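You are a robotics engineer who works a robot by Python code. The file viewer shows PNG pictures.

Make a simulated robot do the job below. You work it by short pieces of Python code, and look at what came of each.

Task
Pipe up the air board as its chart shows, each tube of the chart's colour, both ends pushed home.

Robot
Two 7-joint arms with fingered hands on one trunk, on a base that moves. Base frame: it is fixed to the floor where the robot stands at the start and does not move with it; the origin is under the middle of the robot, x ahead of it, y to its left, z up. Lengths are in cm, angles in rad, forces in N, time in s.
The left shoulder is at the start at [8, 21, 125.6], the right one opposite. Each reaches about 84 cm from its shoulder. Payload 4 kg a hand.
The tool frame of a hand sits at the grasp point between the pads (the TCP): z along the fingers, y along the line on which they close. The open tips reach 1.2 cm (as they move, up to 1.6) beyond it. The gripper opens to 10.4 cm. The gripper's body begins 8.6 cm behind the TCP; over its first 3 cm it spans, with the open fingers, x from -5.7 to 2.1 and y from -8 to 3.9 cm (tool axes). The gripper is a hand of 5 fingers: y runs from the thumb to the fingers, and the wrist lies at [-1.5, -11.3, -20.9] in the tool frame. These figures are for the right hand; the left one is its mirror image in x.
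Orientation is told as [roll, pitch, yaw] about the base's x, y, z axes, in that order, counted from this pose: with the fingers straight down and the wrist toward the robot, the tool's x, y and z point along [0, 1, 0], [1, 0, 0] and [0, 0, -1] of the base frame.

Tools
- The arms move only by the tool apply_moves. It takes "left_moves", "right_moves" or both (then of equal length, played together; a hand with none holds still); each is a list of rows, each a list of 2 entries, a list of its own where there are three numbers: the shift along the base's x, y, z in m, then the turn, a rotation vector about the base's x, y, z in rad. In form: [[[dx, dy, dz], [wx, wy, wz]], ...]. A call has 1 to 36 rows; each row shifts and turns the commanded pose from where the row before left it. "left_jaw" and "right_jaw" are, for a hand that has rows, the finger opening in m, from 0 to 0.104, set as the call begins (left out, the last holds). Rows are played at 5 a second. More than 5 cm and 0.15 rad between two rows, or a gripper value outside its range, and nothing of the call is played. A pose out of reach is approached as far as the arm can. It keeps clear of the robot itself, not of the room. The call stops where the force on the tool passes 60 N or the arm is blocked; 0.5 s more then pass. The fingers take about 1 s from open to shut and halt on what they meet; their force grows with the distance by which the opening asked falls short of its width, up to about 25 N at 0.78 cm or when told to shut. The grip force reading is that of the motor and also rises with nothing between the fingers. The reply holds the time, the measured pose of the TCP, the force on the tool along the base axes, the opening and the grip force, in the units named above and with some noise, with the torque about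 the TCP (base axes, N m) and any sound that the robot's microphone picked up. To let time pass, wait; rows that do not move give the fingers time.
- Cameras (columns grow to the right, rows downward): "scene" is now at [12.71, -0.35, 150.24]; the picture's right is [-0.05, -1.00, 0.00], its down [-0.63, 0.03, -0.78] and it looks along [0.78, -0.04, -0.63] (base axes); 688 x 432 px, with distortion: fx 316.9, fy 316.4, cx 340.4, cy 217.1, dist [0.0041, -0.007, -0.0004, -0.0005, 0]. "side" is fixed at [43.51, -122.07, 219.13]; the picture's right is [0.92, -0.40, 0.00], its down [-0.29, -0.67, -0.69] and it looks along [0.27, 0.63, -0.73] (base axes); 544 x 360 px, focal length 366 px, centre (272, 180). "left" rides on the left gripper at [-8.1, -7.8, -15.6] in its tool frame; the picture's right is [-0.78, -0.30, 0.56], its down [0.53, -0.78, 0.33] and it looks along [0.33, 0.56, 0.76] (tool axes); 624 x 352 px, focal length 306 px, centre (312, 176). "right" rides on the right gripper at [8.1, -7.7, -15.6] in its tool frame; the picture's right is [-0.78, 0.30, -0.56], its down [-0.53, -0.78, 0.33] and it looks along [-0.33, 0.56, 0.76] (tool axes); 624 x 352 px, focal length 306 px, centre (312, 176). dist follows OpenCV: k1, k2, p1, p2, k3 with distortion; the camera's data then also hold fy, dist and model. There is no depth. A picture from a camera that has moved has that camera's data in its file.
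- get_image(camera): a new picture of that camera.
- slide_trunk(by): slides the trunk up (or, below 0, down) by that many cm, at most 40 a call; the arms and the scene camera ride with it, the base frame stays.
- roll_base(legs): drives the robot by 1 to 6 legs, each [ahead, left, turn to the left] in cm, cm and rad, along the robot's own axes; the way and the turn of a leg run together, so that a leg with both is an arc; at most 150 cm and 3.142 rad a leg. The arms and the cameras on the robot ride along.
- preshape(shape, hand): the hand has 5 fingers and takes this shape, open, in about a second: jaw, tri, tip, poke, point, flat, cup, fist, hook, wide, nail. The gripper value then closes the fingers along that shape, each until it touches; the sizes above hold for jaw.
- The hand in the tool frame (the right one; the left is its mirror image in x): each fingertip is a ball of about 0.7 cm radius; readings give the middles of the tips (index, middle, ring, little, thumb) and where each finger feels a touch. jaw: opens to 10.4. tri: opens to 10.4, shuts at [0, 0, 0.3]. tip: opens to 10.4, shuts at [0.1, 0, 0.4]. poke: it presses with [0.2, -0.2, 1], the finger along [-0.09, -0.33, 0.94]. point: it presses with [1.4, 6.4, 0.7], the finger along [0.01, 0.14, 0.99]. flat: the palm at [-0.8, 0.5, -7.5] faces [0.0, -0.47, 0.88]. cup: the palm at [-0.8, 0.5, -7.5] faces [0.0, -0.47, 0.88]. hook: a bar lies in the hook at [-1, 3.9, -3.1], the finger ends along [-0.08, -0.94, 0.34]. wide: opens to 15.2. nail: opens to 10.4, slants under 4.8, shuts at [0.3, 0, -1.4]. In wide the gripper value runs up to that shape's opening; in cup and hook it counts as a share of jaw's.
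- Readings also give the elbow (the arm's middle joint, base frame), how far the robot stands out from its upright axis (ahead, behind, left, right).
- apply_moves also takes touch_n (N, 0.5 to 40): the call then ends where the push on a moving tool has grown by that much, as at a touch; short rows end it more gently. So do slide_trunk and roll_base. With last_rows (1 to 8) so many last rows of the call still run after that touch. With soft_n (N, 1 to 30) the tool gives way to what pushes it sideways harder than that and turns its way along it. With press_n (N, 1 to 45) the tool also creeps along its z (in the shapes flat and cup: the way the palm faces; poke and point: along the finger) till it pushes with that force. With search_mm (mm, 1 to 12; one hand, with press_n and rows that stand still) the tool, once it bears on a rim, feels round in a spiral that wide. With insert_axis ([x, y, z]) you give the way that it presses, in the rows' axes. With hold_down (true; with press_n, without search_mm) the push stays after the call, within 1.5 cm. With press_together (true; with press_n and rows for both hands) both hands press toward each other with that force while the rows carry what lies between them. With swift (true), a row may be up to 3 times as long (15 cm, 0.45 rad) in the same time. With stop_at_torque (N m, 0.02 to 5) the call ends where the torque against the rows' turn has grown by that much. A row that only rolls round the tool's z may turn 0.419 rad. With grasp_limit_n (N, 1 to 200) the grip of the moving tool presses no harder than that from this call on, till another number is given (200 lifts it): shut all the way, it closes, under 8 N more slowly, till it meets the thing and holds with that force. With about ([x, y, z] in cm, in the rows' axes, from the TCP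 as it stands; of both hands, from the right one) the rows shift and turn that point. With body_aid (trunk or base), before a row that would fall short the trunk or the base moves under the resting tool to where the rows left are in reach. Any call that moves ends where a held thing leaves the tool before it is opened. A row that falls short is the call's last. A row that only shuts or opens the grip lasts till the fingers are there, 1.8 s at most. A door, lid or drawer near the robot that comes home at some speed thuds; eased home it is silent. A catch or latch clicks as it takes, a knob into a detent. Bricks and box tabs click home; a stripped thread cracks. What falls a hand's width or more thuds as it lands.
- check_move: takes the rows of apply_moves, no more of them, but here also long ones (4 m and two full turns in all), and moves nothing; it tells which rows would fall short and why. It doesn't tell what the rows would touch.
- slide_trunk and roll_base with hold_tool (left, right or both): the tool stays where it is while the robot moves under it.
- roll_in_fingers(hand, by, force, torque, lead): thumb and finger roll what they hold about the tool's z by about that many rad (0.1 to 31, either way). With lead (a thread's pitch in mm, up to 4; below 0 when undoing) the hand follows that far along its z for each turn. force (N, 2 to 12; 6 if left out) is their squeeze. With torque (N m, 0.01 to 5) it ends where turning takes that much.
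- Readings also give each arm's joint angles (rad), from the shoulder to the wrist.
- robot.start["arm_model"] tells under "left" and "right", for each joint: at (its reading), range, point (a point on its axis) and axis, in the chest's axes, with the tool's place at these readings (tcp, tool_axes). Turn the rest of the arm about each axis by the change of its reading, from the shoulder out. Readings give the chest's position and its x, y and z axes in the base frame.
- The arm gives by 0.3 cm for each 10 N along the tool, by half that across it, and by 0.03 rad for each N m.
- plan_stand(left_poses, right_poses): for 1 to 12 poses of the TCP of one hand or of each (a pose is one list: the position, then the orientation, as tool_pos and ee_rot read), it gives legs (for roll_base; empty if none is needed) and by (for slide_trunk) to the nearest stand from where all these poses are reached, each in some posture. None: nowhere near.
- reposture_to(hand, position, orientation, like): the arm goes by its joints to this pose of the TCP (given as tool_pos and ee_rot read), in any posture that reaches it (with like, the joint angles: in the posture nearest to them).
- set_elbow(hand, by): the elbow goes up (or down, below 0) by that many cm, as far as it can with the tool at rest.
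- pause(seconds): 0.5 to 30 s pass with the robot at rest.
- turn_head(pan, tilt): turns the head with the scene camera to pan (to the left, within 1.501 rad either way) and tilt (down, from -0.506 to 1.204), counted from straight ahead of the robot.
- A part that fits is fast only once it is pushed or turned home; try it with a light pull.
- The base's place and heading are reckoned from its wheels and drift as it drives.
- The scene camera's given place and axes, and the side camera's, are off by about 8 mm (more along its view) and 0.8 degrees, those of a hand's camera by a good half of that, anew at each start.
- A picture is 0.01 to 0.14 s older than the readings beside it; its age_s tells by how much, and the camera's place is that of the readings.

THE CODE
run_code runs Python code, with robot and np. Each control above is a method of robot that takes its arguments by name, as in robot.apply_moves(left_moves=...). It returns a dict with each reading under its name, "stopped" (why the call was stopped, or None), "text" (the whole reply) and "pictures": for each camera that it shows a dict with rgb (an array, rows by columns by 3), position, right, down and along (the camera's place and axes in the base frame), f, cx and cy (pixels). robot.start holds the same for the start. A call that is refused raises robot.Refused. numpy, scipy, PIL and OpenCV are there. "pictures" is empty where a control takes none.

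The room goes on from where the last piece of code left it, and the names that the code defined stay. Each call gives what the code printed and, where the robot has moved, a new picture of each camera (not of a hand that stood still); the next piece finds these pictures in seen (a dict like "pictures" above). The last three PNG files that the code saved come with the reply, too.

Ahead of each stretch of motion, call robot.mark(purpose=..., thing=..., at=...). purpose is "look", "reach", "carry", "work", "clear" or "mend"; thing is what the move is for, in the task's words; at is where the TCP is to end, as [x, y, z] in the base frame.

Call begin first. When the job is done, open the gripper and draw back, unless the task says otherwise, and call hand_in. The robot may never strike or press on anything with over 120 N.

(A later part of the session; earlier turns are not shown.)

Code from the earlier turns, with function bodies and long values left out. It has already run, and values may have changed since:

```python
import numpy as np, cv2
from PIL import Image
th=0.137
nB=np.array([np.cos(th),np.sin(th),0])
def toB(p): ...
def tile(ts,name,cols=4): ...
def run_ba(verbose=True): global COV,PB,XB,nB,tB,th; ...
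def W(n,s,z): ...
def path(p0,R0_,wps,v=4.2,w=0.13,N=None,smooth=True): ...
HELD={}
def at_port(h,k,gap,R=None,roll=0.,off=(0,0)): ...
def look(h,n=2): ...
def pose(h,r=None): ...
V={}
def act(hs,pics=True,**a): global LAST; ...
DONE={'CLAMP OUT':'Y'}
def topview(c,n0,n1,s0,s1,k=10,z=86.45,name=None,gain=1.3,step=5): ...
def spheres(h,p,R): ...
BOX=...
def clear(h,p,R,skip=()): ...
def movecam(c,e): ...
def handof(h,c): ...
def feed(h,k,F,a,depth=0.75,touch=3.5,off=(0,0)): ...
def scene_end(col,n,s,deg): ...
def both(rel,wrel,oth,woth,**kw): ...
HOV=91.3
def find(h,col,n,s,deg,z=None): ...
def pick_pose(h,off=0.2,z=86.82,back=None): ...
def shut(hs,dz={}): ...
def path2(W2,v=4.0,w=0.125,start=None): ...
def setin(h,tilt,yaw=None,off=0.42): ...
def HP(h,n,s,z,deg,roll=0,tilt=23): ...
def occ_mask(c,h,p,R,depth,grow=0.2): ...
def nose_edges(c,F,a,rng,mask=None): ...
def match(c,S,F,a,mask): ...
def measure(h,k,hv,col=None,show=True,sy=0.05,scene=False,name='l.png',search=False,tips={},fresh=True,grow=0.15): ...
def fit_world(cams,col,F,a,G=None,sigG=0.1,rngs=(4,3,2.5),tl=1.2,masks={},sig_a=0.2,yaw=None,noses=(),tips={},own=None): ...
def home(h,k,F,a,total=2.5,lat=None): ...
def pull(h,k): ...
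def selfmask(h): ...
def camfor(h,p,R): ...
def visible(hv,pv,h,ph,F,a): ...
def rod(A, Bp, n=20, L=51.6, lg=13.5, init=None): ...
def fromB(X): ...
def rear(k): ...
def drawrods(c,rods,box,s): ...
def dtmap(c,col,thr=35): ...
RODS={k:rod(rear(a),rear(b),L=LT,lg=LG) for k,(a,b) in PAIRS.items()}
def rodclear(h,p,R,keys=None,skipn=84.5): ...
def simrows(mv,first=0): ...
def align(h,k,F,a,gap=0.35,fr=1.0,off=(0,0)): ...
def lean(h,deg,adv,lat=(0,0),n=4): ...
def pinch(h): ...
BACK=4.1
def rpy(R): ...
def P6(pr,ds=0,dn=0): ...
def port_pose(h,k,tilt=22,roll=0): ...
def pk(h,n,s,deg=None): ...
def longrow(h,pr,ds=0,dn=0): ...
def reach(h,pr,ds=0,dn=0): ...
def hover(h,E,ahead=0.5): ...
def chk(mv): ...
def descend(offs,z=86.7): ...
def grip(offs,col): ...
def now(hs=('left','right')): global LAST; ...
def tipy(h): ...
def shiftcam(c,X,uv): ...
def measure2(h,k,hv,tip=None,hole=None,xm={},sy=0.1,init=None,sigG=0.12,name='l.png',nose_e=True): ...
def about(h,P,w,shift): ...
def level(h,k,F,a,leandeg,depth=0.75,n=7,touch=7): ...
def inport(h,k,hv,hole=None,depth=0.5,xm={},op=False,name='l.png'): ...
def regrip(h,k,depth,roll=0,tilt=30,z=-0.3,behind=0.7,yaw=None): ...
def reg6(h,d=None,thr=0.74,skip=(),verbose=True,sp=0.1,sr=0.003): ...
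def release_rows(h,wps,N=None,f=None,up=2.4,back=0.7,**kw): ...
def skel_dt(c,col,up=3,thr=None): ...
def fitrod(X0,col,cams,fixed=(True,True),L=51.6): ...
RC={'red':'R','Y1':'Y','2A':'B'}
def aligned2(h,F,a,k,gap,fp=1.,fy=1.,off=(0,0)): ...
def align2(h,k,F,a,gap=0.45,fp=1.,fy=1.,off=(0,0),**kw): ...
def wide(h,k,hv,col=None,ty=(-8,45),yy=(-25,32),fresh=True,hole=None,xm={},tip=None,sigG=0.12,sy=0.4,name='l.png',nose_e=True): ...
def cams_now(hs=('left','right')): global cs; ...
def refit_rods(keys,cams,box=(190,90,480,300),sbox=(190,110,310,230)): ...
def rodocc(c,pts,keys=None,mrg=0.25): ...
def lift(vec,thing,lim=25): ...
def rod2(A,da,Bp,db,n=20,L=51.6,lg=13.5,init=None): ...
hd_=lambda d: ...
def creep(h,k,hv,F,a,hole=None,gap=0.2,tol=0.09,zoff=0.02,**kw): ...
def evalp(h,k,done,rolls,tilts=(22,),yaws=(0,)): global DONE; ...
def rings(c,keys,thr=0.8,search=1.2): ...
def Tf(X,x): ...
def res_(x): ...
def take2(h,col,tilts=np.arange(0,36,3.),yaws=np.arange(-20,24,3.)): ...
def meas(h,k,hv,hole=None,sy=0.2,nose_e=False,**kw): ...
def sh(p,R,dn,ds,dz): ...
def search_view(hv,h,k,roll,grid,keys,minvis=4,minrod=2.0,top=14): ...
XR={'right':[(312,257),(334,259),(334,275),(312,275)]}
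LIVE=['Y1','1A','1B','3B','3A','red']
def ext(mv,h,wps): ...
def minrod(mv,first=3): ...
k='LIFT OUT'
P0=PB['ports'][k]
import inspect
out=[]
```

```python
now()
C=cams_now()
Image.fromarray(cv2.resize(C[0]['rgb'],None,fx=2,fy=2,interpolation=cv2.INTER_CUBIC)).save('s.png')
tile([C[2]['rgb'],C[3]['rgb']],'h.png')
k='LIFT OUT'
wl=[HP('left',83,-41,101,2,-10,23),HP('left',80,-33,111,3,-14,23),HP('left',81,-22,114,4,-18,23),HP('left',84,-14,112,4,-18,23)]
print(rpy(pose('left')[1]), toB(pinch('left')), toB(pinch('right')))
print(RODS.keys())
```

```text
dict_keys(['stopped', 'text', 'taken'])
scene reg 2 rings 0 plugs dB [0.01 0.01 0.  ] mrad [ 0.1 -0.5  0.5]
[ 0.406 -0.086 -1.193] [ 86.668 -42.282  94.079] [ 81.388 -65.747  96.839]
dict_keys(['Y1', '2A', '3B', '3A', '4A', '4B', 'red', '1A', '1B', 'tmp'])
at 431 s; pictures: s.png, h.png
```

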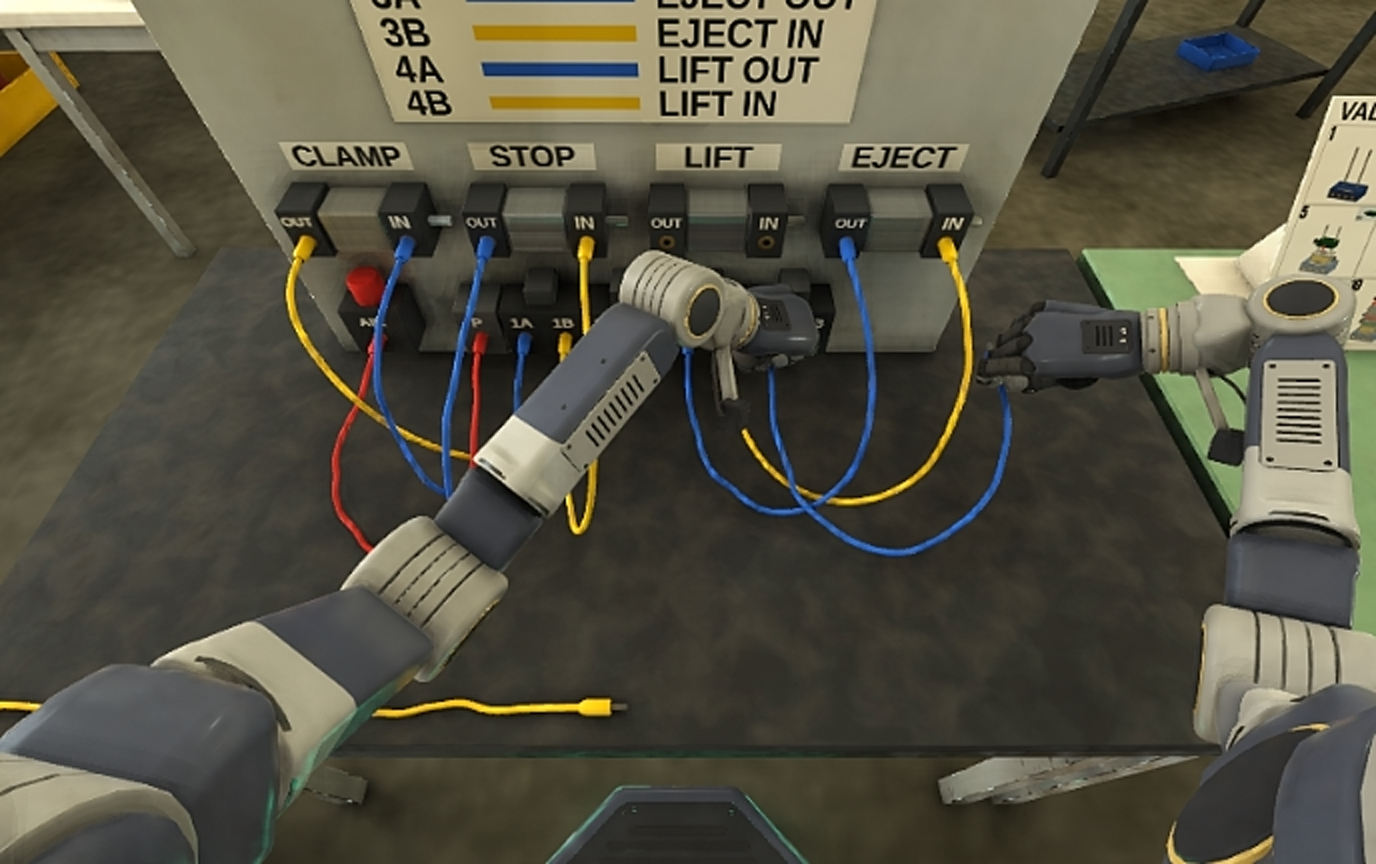

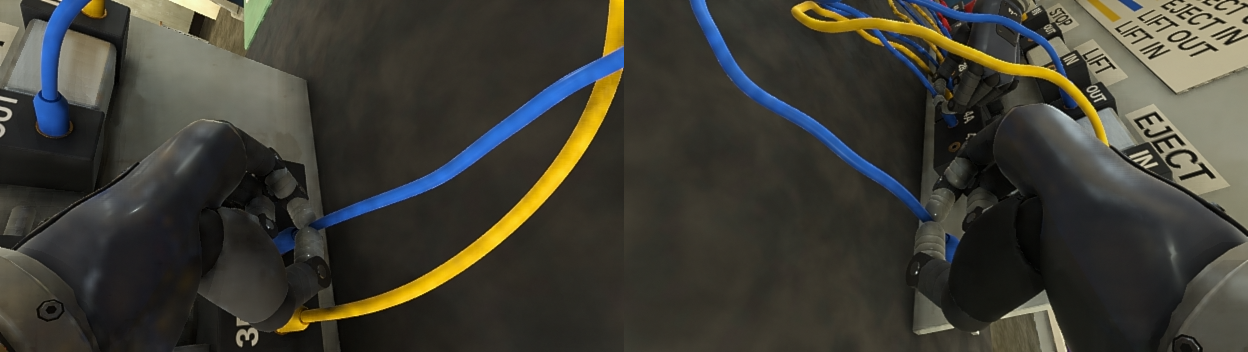

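```python
k='LIFT OUT'
wl=[HP('left',83,-41,101,2,-10,23),HP('left',80,-33,111,3,-14,23),HP('left',81,-22,114,4,-18,23),HP('left',84,-14,112,4,-18,23)]
pP=at_port('right',k,2.0,roll=np.radians(5))
print(toB(pP[0]),rpy(pP[1]))
wr=[HP('right',73,-65,104,0,16,23),HP('right',70,-55,110,0,12,23),HP('right',72,-41,111,0,8,23),HP('right',78,-32,110,2,5,22),pP]
mv=both('left',wl,'right',wr,v=3.4,w=0.11)
simrows(mv,first=3)
# span of the tube (4A rear to held neck)
p,R=pose('right');A=fromB(rear('4A'))[0]
for i,row in enumerate(mv['right_moves']):
    p=p+np.array(row[0])*100
    print(i,toB(p).round(1),round(float(np.linalg.norm(p-A)),1),end=' | ')
```

```text
[ 83.936 -30.277 106.621] [-0.385 -0.087  1.804]
left board 0.6 table 7.6 plugs 0.5 rods {'Y1': (11.6, 3), '1A': (3.6, 17), '1B': (5.9, 11), '3B': (4.5, 3), '3A': (3.1, 3), 'red': (17.4, 17)} step 3.2 0.094
right board 4.5 table 11.3 plugs 6.3 rods {'Y1': (13.6, 17), '1A': (14.1, 17), '1B': (4.3, 17), '3B': (5.6, 3), '3A': (8.8, 9), 'red': (23.1, 17)} step 3.7 0.027
hands 6.3; 18 rows: every row is in reach
0 [ 80.4 -65.2  97.2] 24.4 | 1 [ 77.4 -65.1  99.3] 25.7 | 2 [ 75.1 -64.8 101.3] 27.0 | 3 [ 73.5 -64.4 103.2] 28.0 | 4 [ 72.4 -62.6 105.2] 28.0 | 5 [ 71.4 -59.7 107.1] 27.4 | 6 [ 70.8 -56.3 108.5] 26.5 | 7 [ 70.8 -53.2 109. ] 25.4 | 8 [ 71.  -50.  109.3] 24.2 | 9 [ 71.5 -46.7 109.6] 23.2 | 10 [ 72.1 -43.5 109.8] 22.5 | 11 [ 72.8 -40.4 109.8] 22.1 | 12 [ 74.  -37.3 109.7] 21.7 | 13 [ 75.9 -34.3 109.4] 21.2 | 14 [ 78.1 -32.1 108.9] 20.7 | 15 [ 80.5 -30.9 108.2] 19.7 | 16 [ 82.8 -30.4 107.1] 18.5 | 17 [ 83.9 -30.3 106.6] 17.9 |
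at 431 s; pictures: scene, side
```

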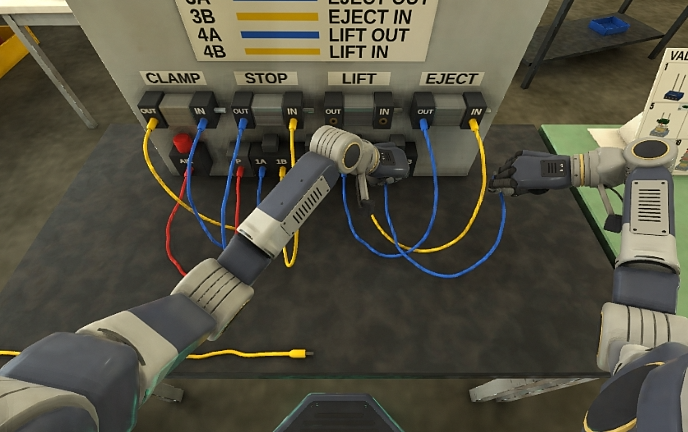

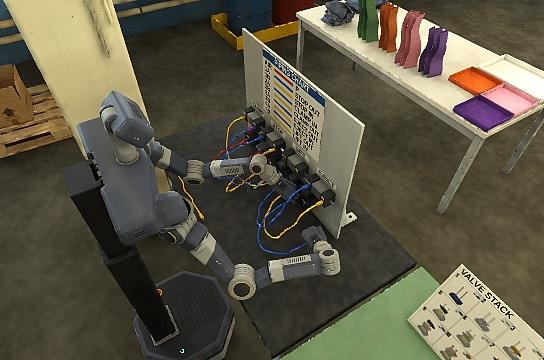

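```python
robot.mark(purpose='carry',thing='blue tube to LIFT OUT',at=pP[0].round(1).tolist())
r=act(['left','right'],**mv,left_jaw=0.013)
F,a=wide('right',k,'left',ty=(8,38),yy=(-18,12),xm=XR)
```

```text
t=436.2 stopped=None
 left B[ 84.699 -14.341 111.05 ] rpy[0.403, -0.309, -1.367] F_B[ 0.7 -0.1 -0.4] tq[0.0, 0.0, 0.01] open 1.41 grip 0.1 tips [[-0.21, 1.43, -1.45], [-0.16, -1.42, -1.44]] q[0.422, 0.887, -0.19, 1.428, 1.19, -1.742, -1.272] elbB[ 55.  -2. 105.]
 right B[ 83.897 -30.214 106.48 ] rpy[-0.386, -0.086, 1.802] F_B[-0.3  0.7  0.6] tq[-0.01, 0.01, 0.04] open 0.02 grip 8.2 tips [[0.32, 0.66, -1.32], [0.34, -0.93, -1.4]] q[0.323, 1.086, -0.897, 1.389, 1.271, -1.316, -1.012] elbB[ 59. -62. 111.]
  left joints allow a turn about the tool's z of: [2.094, -5.061]
  right joints allow a turn about the tool's z of: [4.538, -2.269]
search [[4.5, 26.0, -9.0, 4.5], [4.4, 26.0, -6.0, 4.5], [4.2, 26.0, -6.0, 4.2]]
right nose-port [-1.95  0.06 -0.58] axis [ 0.995 -0.024 -0.092] sd [0.04 0.1  0.05] edge [-0.2 -0.7] behind 4.38 tilt 27.1 yaw -7.0 Gres [ 0.04 -0.02  0.08]
at 436 s; pictures: scene, right, left, side, l.png
```

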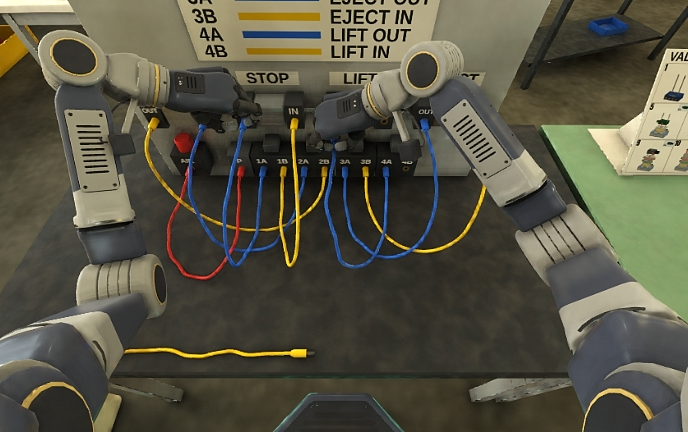

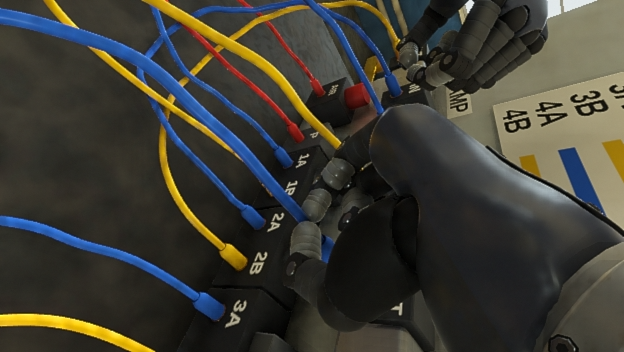

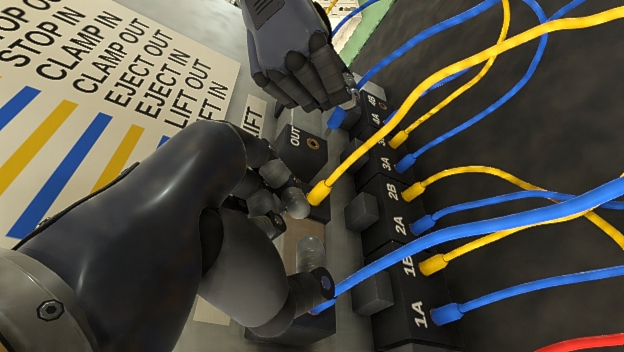

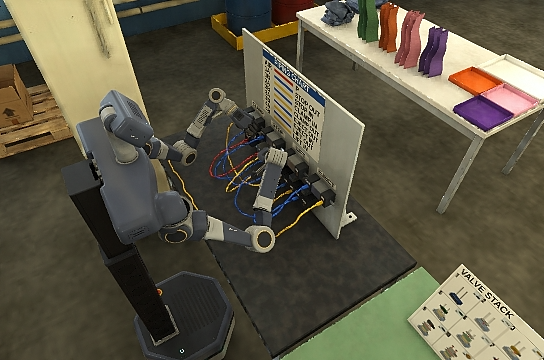

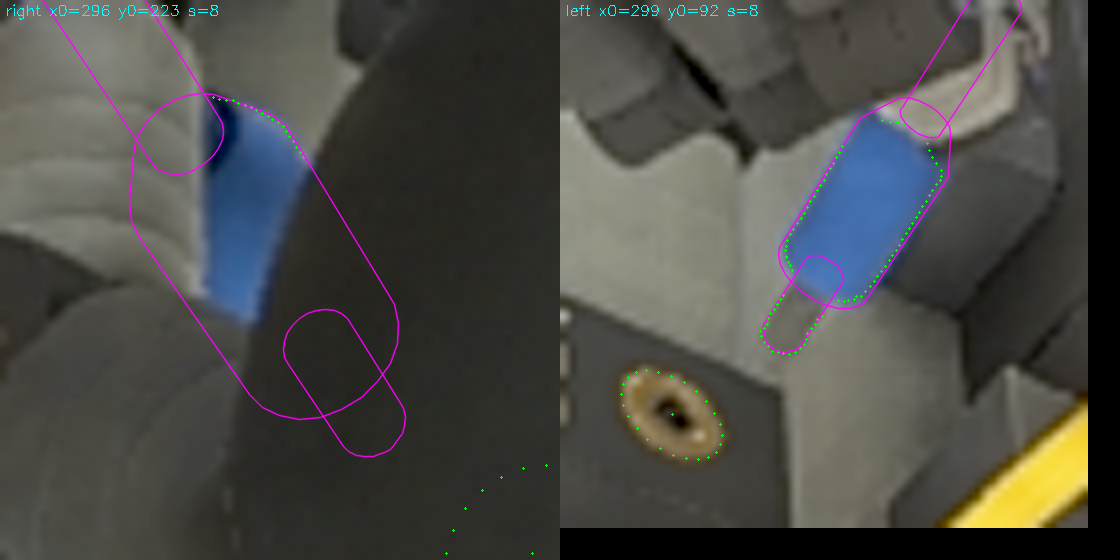

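```python
align2('right',k,F,a,gap=0.7,fp=0.6,fy=0.7,grasp_limit_n=25)
F,a=wide('right',k,'left',ty=(14,38),yy=(-18,8),xm=XR)
```

```text
axis after [ 0.999 -0.007 -0.037] clear at home [ 9.8 30.  30.4  8.5  2.   6.3]
t=437.4 stopped=None
 right B[ 85.229 -30.653 107.   ] rpy[-0.439, -0.083, 1.829] F_B[ 0.3  0.3 -1. ] tq[-0.01, -0.03, 0.02] open 0.02 grip 10.8 tips [[0.51, 0.64, -1.27], [0.34, -0.93, -1.4]] q[0.319, 1.1, -0.883, 1.356, 1.276, -1.3, -1.086] elbB[ 60. -62. 111.]
  right joints allow a turn about the tool's z of: [4.538, -2.269]
search [[5.4, 29.0, 0.0, 4.2], [5.3, 29.0, -3.0, 4.2], [5.3, 29.0, -3.0, 4.5]]
right nose-port [-0.63  0.36 -0.06] axis [ 0.991  0.103 -0.082] sd [0.06 0.11 0.05] edge [-0.2 -0.4] behind 4.26 tilt 29.8 yaw -1.1 Gres [0.   0.05 0.01]
at 437 s; pictures: scene, right, side, l.png
```

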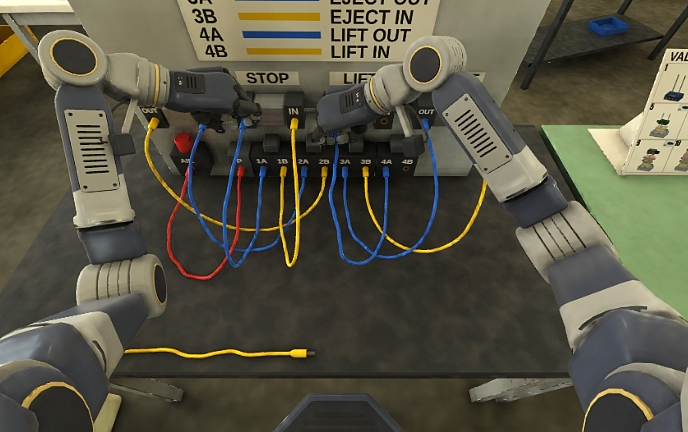

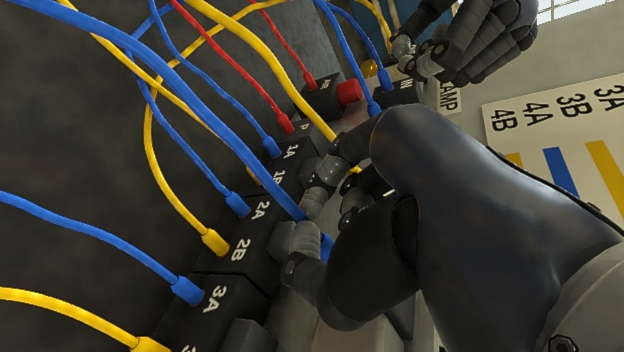

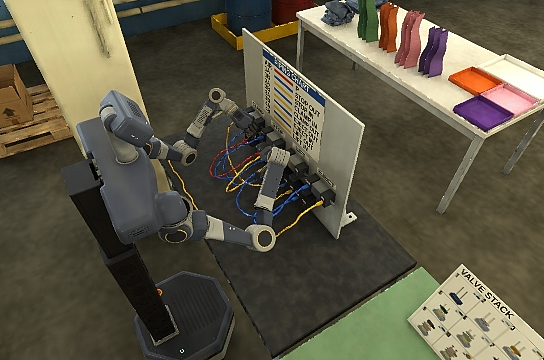

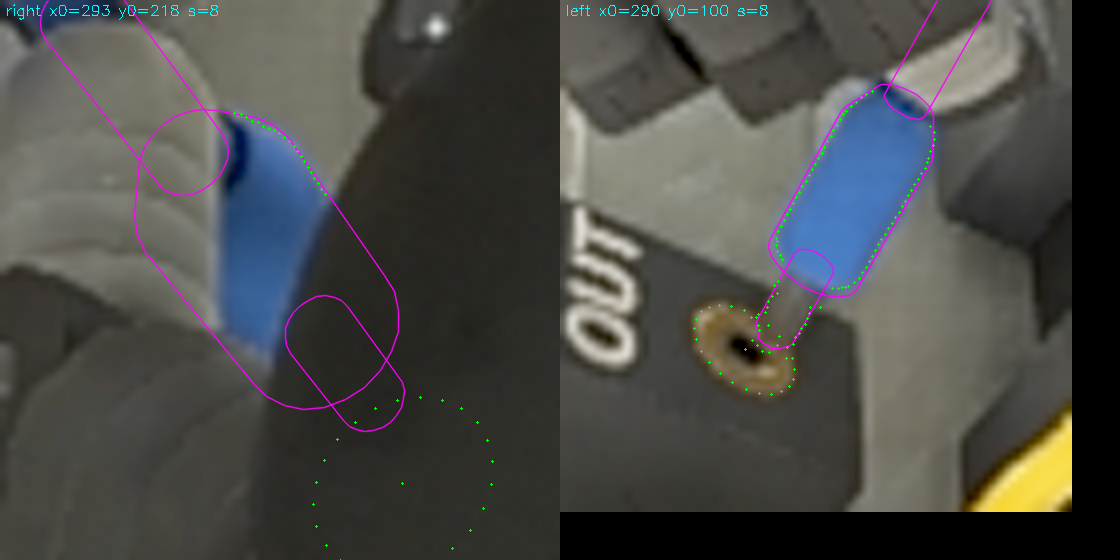

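```python
pA,RA,an=aligned2('right',F,a,k,0.35,0.6,0.7);print(toB(an),clear('right',pA+nB*1.75,RA).round(1)[:6])
robot.mark(purpose='carry',thing='blue tube to LIFT OUT',at=pA.round(1).tolist())
r=act(['right'],right_moves=path(*pose('right'),[(pA,RA)],v=0.6,w=0.045))
F,a=meas('right',k,'left',sy=0.2,nose_e=True,xm=XR)
```

```text
[ 0.999  0.031 -0.033] [ 9.8 30.  30.4  8.6  2.2  6.3]
t=438.3 stopped=None
 right B[ 85.49  -30.589 106.81 ] rpy[-0.492, -0.076, 1.759] F_B[-0.1  0.   0.2] tq[0.01, -0.02, -0.01] open 0.02 grip 11.2 tips [[0.51, 0.64, -1.27], [0.34, -0.93, -1.4]] q[0.346, 1.08, -0.93, 1.431, 1.189, -1.23, -0.997] elbB[ 59. -63. 111.]
  right joints allow a turn about the tool's z of: [4.363, -2.443]
right nose-port [-0.38 -0.09  0.01] axis [ 1.     0.    -0.014] sd [0.05 0.11 0.05] edge [-0.2 -0.6] behind 4.26 tilt 28.7 yaw -2.9 Gres [0.01 0.03 0.02]
at 438 s; pictures: scene, right, side, l.png
```

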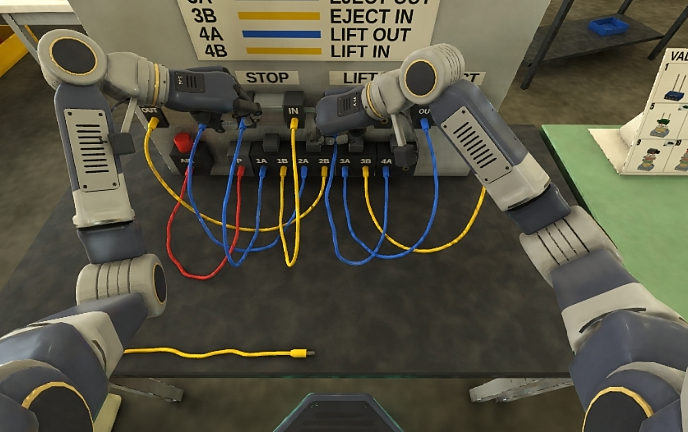

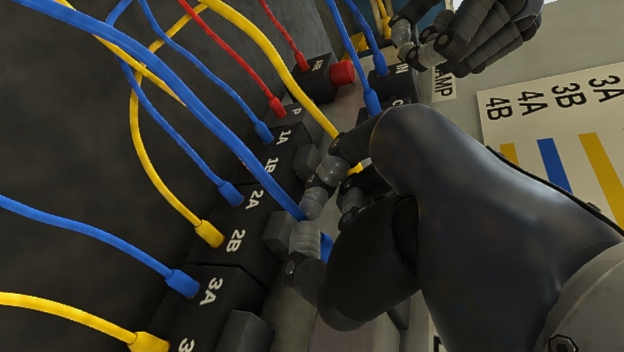

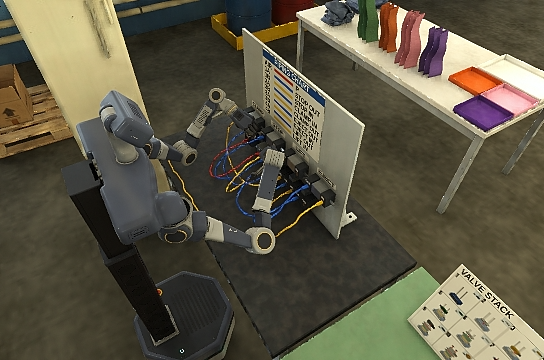

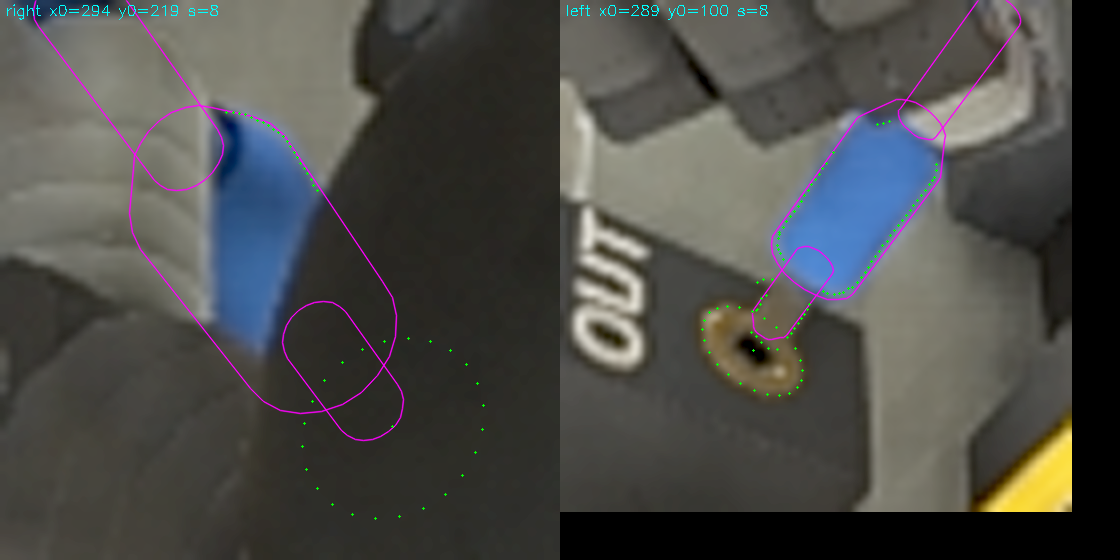

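```python
F,a=creep('right',k,'left',F,a,gap=0.2,tol=0.1,xm=XR)
```

```text
t=439.8 stopped=None
 right B[ 86.327 -30.454 106.86 ] rpy[-0.489, -0.076, 1.76] F_B[-3.4  0.3 -0.2] tq[0.0, -0.01, 0.02] open 0.02 grip 21.7 tips [[0.34, 0.7, -1.27], [0.29, -0.84, -1.52]] q[0.326, 1.094, -0.92, 1.384, 1.201, -1.223, -1.023] elbB[ 60. -62. 111.]
  right joints allow a turn about the tool's z of: [4.363, -2.269]
right nose-port [ 0.41 -0.1  -0.01] axis [ 0.998 -0.03  -0.059] sd [0.05 0.13 0.07] edge [-0.2 -0.3] behind 4.18 tilt 31.2 yaw -4.9 Gres [0.1  0.01 0.17]
fed
at 441 s; pictures: scene, right, side, l.png
```

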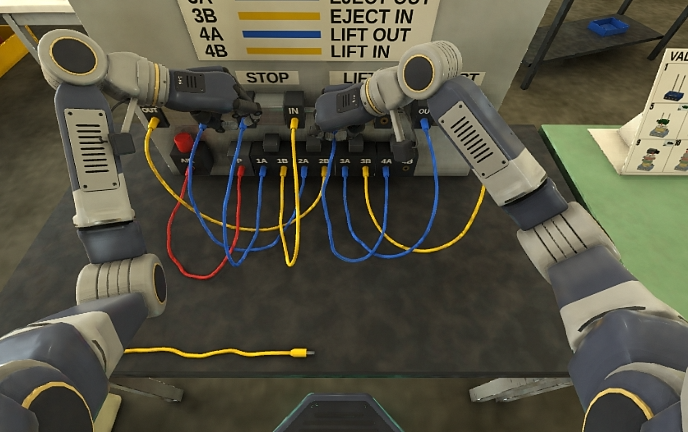

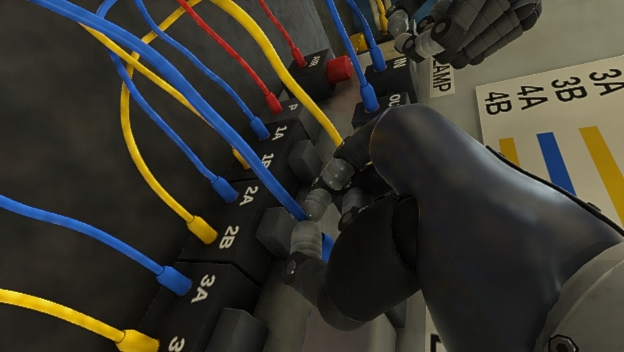

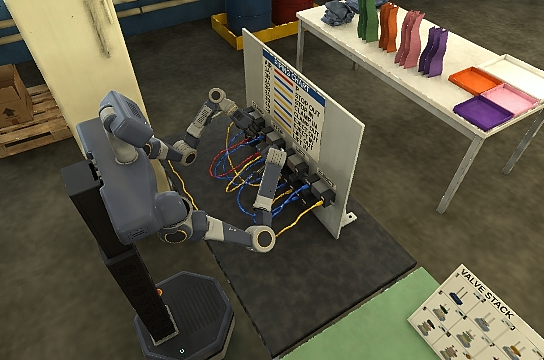

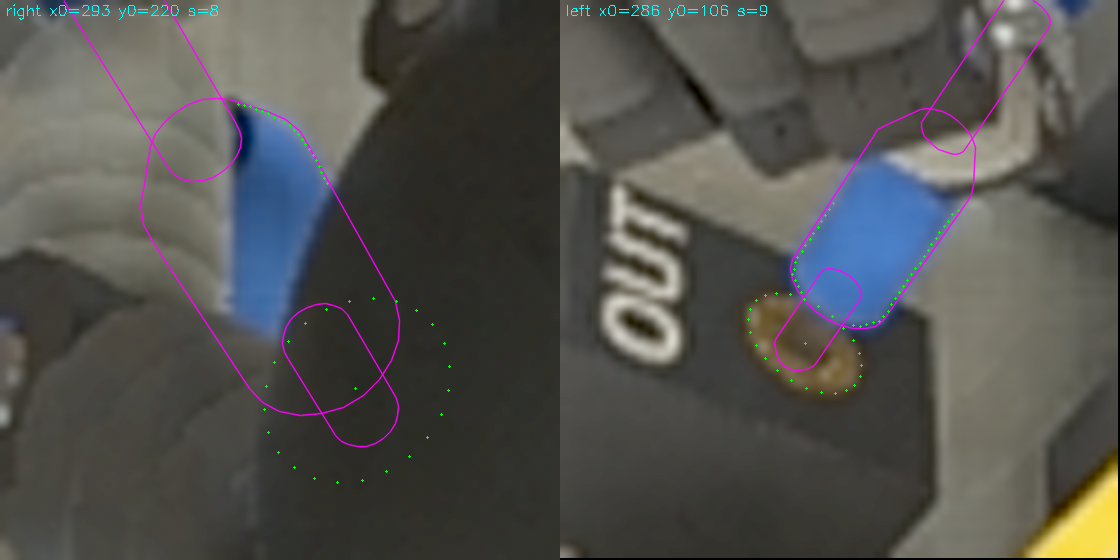

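```python
ok=home('right',k,F,a,lat=(0.0,-0.12));print(ok)
if ok:
    pull('right',k)
F,a,M=inport('right',k,'left',depth=1.3 if ok else 0.7,xm=XR)
```

```text
t=443.1 stopped=None
 right B[ 88.018 -30.206 106.82 ] rpy[-0.487, -0.076, 1.769] F_B[-23.9  -2.   -2.7] tq[0.03, -0.2, -0.05] open 0.14 grip 25.1 tips [[0.49, 0.55, -1.46], [0.29, -0.84, -1.52]] q[0.281, 1.126, -0.901, 1.267, 1.232, -1.21, -1.093] elbB[ 60. -61. 111.]
  left_mean force: [-0.16, 0.18, 0.32]
  right_mean force: [-22.92, -4.02, -2.32]
  right joints allow a turn about the tool's z of: [4.189, -2.094]
  heard: snap
True
t=444.6 stopped=None
 right B[ 87.073 -30.467 106.65 ] rpy[-0.49, -0.075, 1.76] F_B[3.1 0.8 0.1] tq[0.03, 0.03, 0.0] open 0.00 grip 24.5 tips [[0.42, 0.56, -1.31], [0.29, -0.87, -1.4]] q[0.314, 1.096, -0.906, 1.358, 1.197, -1.222, -1.04] elbB[ 60. -62. 111.]
  left_mean force: [0.14, 0.11, -0.1]
  right_mean force: [2.52, 1.17, -0.4]
  right joints allow a turn about the tool's z of: [4.363, -2.269]
right depth 1.58 axis [ 0.961 -0.237 -0.145] rear [-2.38  0.18  0.17] tips mid [-4.5  -0.04  0.21] edge [-0.2 -0.3]
at 445 s; pictures: scene, right, side, l.png
```

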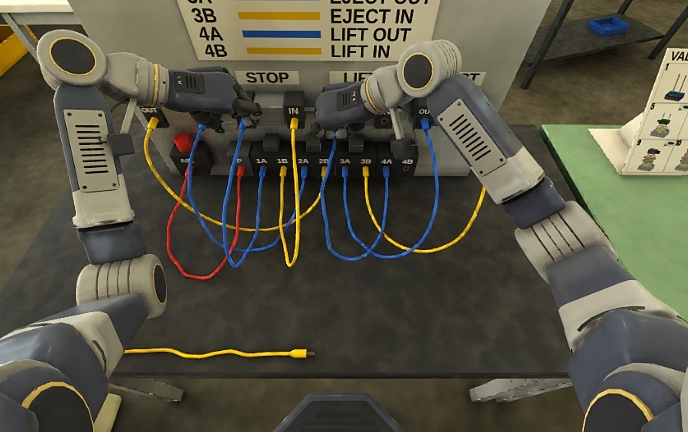

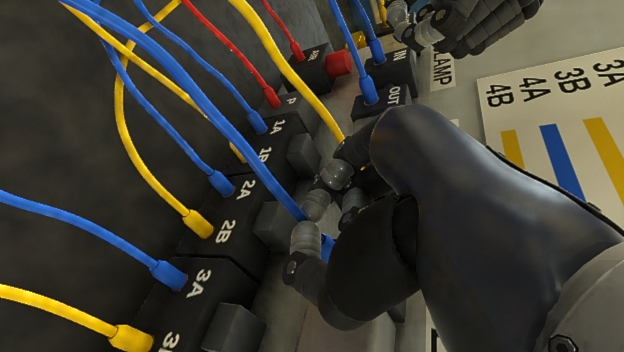

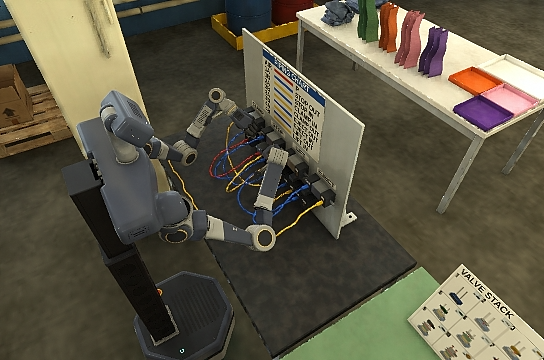

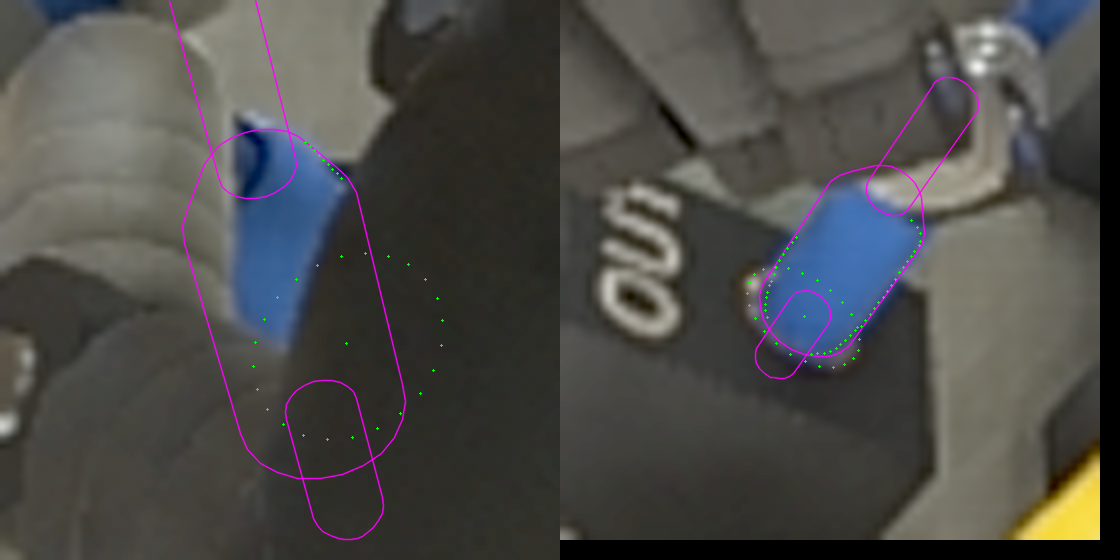

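```python
DONE['LIFT OUT']='B'
RC['4A']='B'
if '4A' not in LIVE: LIVE.append('4A')
print(RODS['4A'].round(1)[[0,-1]],rear('4A'),rear('LIFT OUT'))
C=cams_now()
refit_rods(['4A','3A','3B','1B'],C,box=(190,90,520,300))
Image.fromarray(cv2.resize(C[0]['rgb'],None,fx=2,fy=2,interpolation=cv2.INTER_CUBIC)).save('s.png')
t=topview(C[1],40,70,-35,45,k=12,z=86.4)
t2=topview(C[0],40,70,-35,45,k=12,z=86.4)
tile([t,t2],'t.png',cols=1)
```

```text
[[ 88.1 -30.6 107.5]
 [ 88.1 -42.4  94. ]] [ 88.149 -42.34   94.023] [ 88.19  -30.511 107.475]
scene reg 2 rings 0 plugs dB [ 0.01 -0.    0.01] mrad [ 1.1 -0.4 -0.1]
4A [[82.5, -30.1, 106.8], [77.5, -28.8, 105.0], [73.0, -28.7, 102.2], [69.2, -29.3, 98.5], [67.2, -31.5, 94.2], [68.5, -35.9, 91.4], [72.6, -39.1, 90.2], [77.6, -41.3, 91.2], [82.8, -42.2, 92.7]]
3A [[82.8, -32.7, 92.9], [77.6, -33.6, 90.9], [73.1, -36.1, 89.5], [69.5, -40.1, 90.2], [68.3, -44.3, 93.2], [70.3, -47.7, 96.8], [74.1, -49.6, 100.1], [78.2, -49.7, 103.7], [82.9, -49.3, 106.4]]
3B [[82.9, -37.6, 93.1], [78.1, -39.0, 91.2], [74.2, -42.4, 89.6], [71.4, -47.3, 89.2], [71.0, -52.5, 91.1], [72.0, -56.0, 95.1], [74.4, -57.8, 99.5], [78.3, -58.9, 103.0], [82.8, -58.7, 106.0]]
1B [[82.7, -18.6, 92.8], [77.7, -18.5, 90.8], [72.5, -19.7, 90.1], [68.4, -22.2, 92.1], [66.6, -23.4, 96.8], [69.1, -24.2, 101.2], [73.1, -24.1, 104.4], [77.8, -23.6, 106.5], [82.8, -22.9, 107.0]]
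at 445 s; pictures: a.png, s.png, t.png
```

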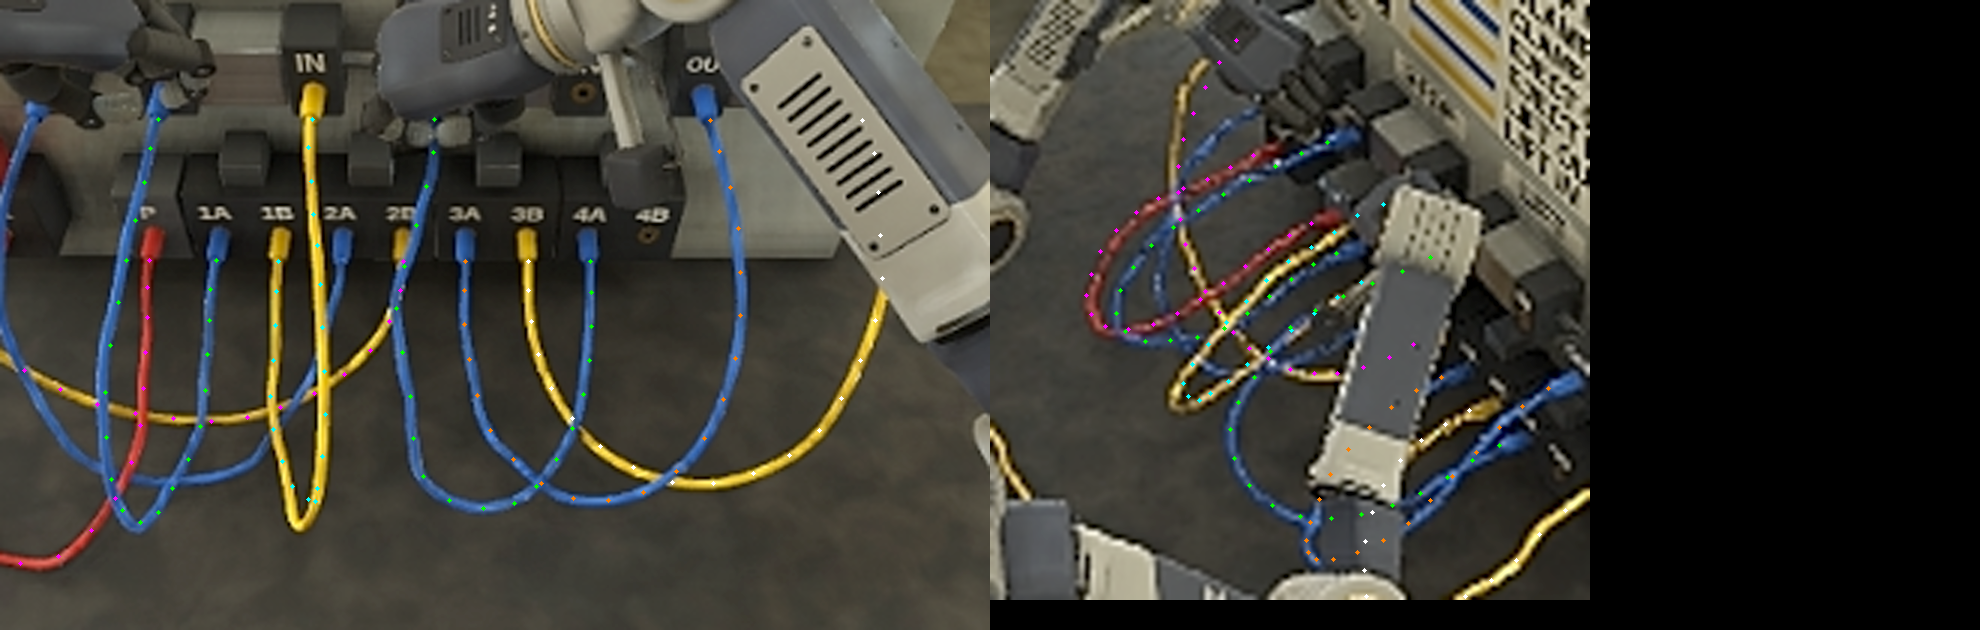

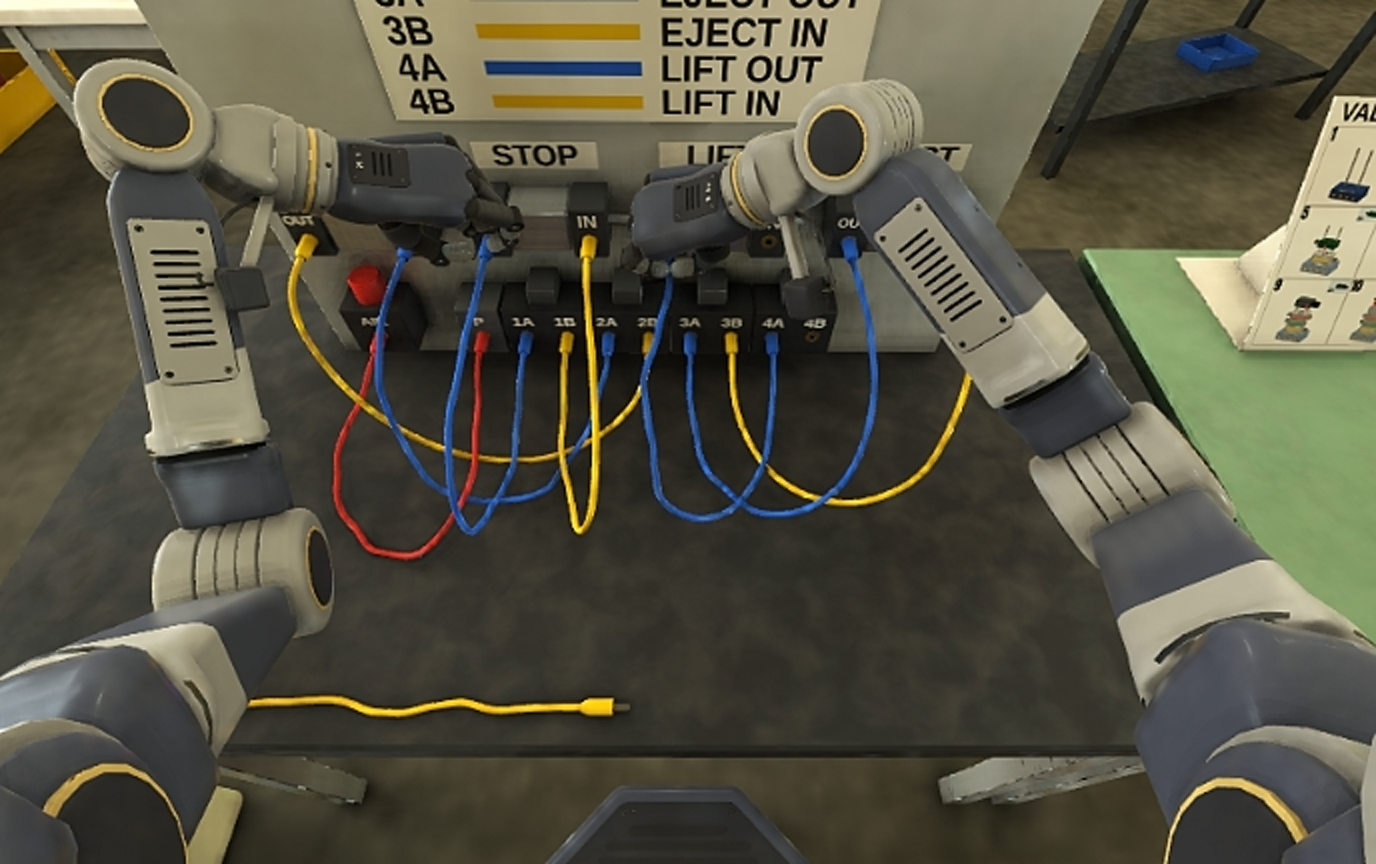

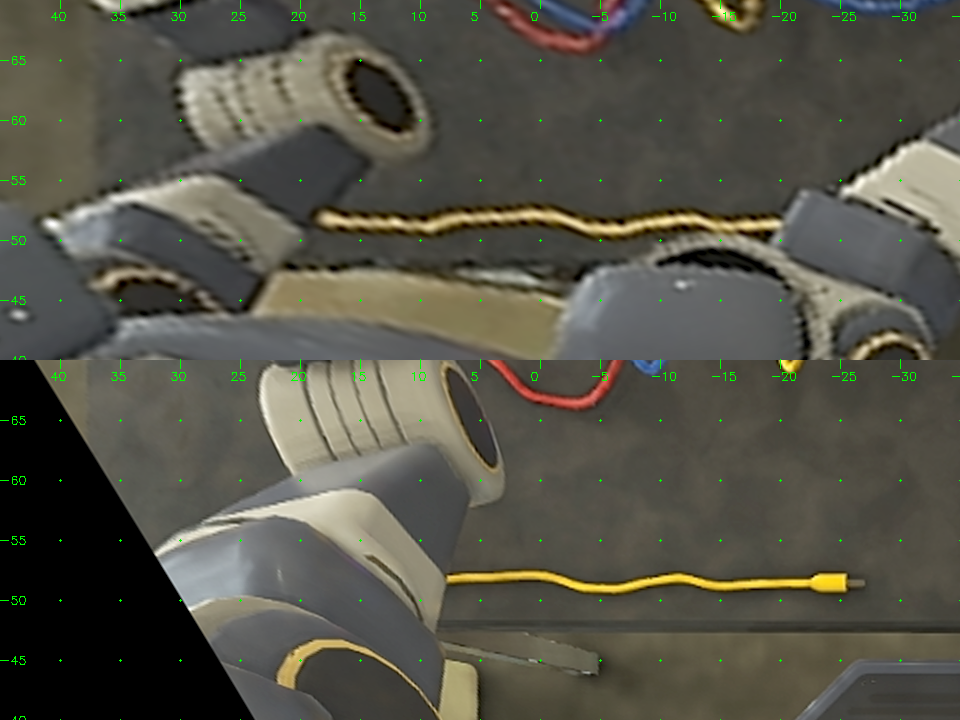

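```python
ER=scene_end('Y',51.3,-24.3,-90)
EL=(W(51.5,34.3,PB['zt']),th+np.radians(90))
print(HOV,BACK)
for h,E_ in(('right',ER),('left',EL)):
    print(h,reach(h,hover(h,E_)))
for h,kk in(('left','4B'),('right','4B'),('left','LIFT IN'),('right','LIFT IN')):
    P=toB(PB['ports'][kk])
    for ro in ((-20,-10,-5,0,8) if h=='left' else (-8,0,5,10,20,28)):
        ph=HP(h,P[0]-4.1,P[1],P[2],0,ro,25);c=clear(h,*ph);ks=list(DONE);i=c[7:].argmin()
        rc=rodclear(h,*ph,keys=['3A','3B','4A','1B']);rc2=rodclear(h,ph[0]-nB*3.5,ph[1],keys=['3A','3B','4A','1B'])
        print(h,kk,ro,'board %.1f'%c[:6].min(),'plug %s %.1f'%(ks[i],c[7+i]),{q:min(rc[q],rc2[q]) for q in rc})
```

```text
scene: front [ 51.43 -25.47  86.74] heading -89.0 rms 0.15 neck [ 51.36 -21.37  86.74]
91.3 4.1
right every row is in reach
left every row is in reach
left 4B -20 board 0.9 plug 4A 1.4 {'3A': 3.0, '3B': 3.5, '4A': -2.6, '1B': 2.5}
left 4B -10 board 0.9 plug 4A 1.5 {'3A': 2.7, '3B': 4.5, '4A': 0.8, '1B': 5.8}
left 4B -5 board 0.9 plug 4A 1.6 {'3A': 2.1, '3B': 5.0, '4A': 1.0, '1B': 7.6}
left 4B 0 board 0.8 plug 4A 1.7 {'3A': 1.3, '3B': 5.4, '4A': 1.2, '1B': 9.5}
left 4B 8 board 0.7 plug EJECT OUT 1.7 {'3A': 0.4, '3B': 5.9, '4A': 1.6, '1B': 12.5}
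right 4B -8 board 0.7 plug 4A 1.3 {'3A': -2.4, '3B': 4.0, '4A': 0.9, '1B': 19.7}
right 4B 0 board 0.8 plug EJECT OUT 1.7 {'3A': -1.6, '3B': 1.7, '4A': 1.5, '1B': 20.4}
right 4B 5 board 0.9 plug EJECT OUT 1.7 {'3A': -0.7, '3B': 0.4, '4A': 1.6, '1B': 20.9}
right 4B 10 board 1.0 plug EJECT OUT 2.0 {'3A': -0.3, '3B': -0.9, '4A': 1.7, '1B': 21.4}
right 4B 20 board 1.0 plug 4A 2.2 {'3A': 0.3, '3B': -3.0, '4A': 2.0, '1B': 22.1}
right 4B 28 board 1.0 plug 4A 2.4 {'3A': 1.1, '3B': -2.1, '4A': 2.2, '1B': 22.3}
left LIFT IN -20 board 1.2 plug LIFT OUT 4.5 {'3A': 5.3, '3B': 12.4, '4A': 3.7, '1B': 8.2}
left LIFT IN -10 board 1.3 plug EJECT OUT 4.7 {'3A': 4.7, '3B': 12.6, '4A': 4.7, '1B': 10.4}
left LIFT IN -5 board 1.3 plug EJECT OUT 4.4 {'3A': 4.4, '3B': 12.7, '4A': 5.2, '1B': 11.6}
left LIFT IN 0 board 1.2 plug EJECT OUT 4.1 {'3A': 4.2, '3B': 12.7, '4A': 5.7, '1B': 12.4}
left LIFT IN 8 board 1.0 plug EJECT OUT 3.6 {'3A': 3.8, '3B': 12.8, '4A': 6.3, '1B': 13.2}
right LIFT IN -8 board 1.0 plug EJECT OUT 4.5 {'3A': 4.6, '3B': 12.3, '4A': 5.3, '1B': 12.7}
right LIFT IN 0 board 1.2 plug EJECT OUT 4.3 {'3A': 4.3, '3B': 12.5, '4A': 5.7, '1B': 13.0}
right LIFT IN 5 board 1.4 plug EJECT OUT 4.1 {'3A': 4.0, '3B': 12.6, '4A': 5.9, '1B': 13.2}
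right LIFT IN 10 board 1.4 plug EJECT OUT 3.9 {'3A': 3.6, '3B': 12.3, '4A': 6.2, '1B': 13.4}
right LIFT IN 20 board 1.3 plug EJECT OUT 3.4 {'3A': 2.6, '3B': 10.3, '4A': 6.8, '1B': 14.0}
right LIFT IN 28 board 1.2 plug EJECT OUT 3.0 {'3A': 1.9, '3B': 8.2, '4A': 7.1, '1B': 14.4}
at 445 s; pictures: scene, side
```

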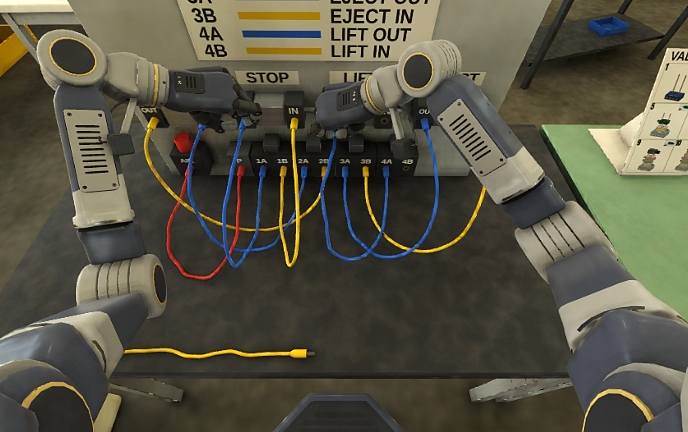

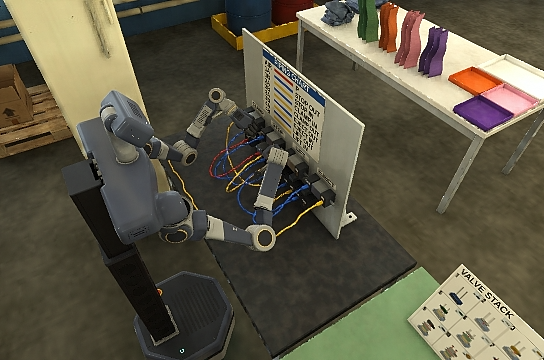

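```python
hl=hover('left',EL);hr=hover('right',ER)
VAR={}
VAR['a']=([HP('right',76,-30,112,-12,3,24),HP('right',63,-27,106,-45,0,25),HP('right',55,-23,97,-78,0,25),hr],
          [HP('left',76,-6,113,18,-10,24),HP('left',62,14,106,55,0,25),HP('left',53.5,27,96,84,0,25),hl])
VAR['b']=([HP('right',76,-30,112,-8,3,24),HP('right',62,-27,104,-30,0,25),HP('right',56,-23,96,-65,0,25),hr],VAR['a'][1])
for q,(wr,wl) in VAR.items():
    mv=both('right',wr,'left',wl,v=4.2,w=0.125);print(q);simrows(mv,first=3)
```

```text
a
right board 2.1 table 4.4 plugs 1.1 rods {'Y1': (17.0, 3), '1A': (10.9, 14), '1B': (5.8, 8), '3B': (17.8, 3), '3A': (15.1, 3), 'red': (18.7, 16), '4A': (3.4, 3)} step 4.6 0.118
left board 7.6 table 4.5 plugs 6.7 rods {'Y1': (13.7, 4), '1A': (8.6, 3), '1B': (17.0, 3), '3B': (36.7, 3), '3A': (32.9, 3), 'red': (19.2, 8), '4A': (22.2, 3)} step 3.9 0.102
hands 11.3; 18 rows: every row is in reach
b
right board 2.1 table 4.4 plugs 1.1 rods {'Y1': (17.0, 3), '1A': (10.0, 13), '1B': (5.5, 8), '3B': (17.9, 3), '3A': (15.1, 3), 'red': (17.8, 14), '4A': (3.4, 3)} step 4.7 0.120
left board 7.5 table 4.5 plugs 6.6 rods {'Y1': (13.7, 4), '1A': (8.3, 3), '1B': (16.5, 3), '3B': (36.2, 3), '3A': (32.4, 3), 'red': (19.2, 9), '4A': (21.7, 3)} step 3.7 0.096
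hands 11.2; 19 rows: every row is in reach
at 445 s; pictures: scene, side
```

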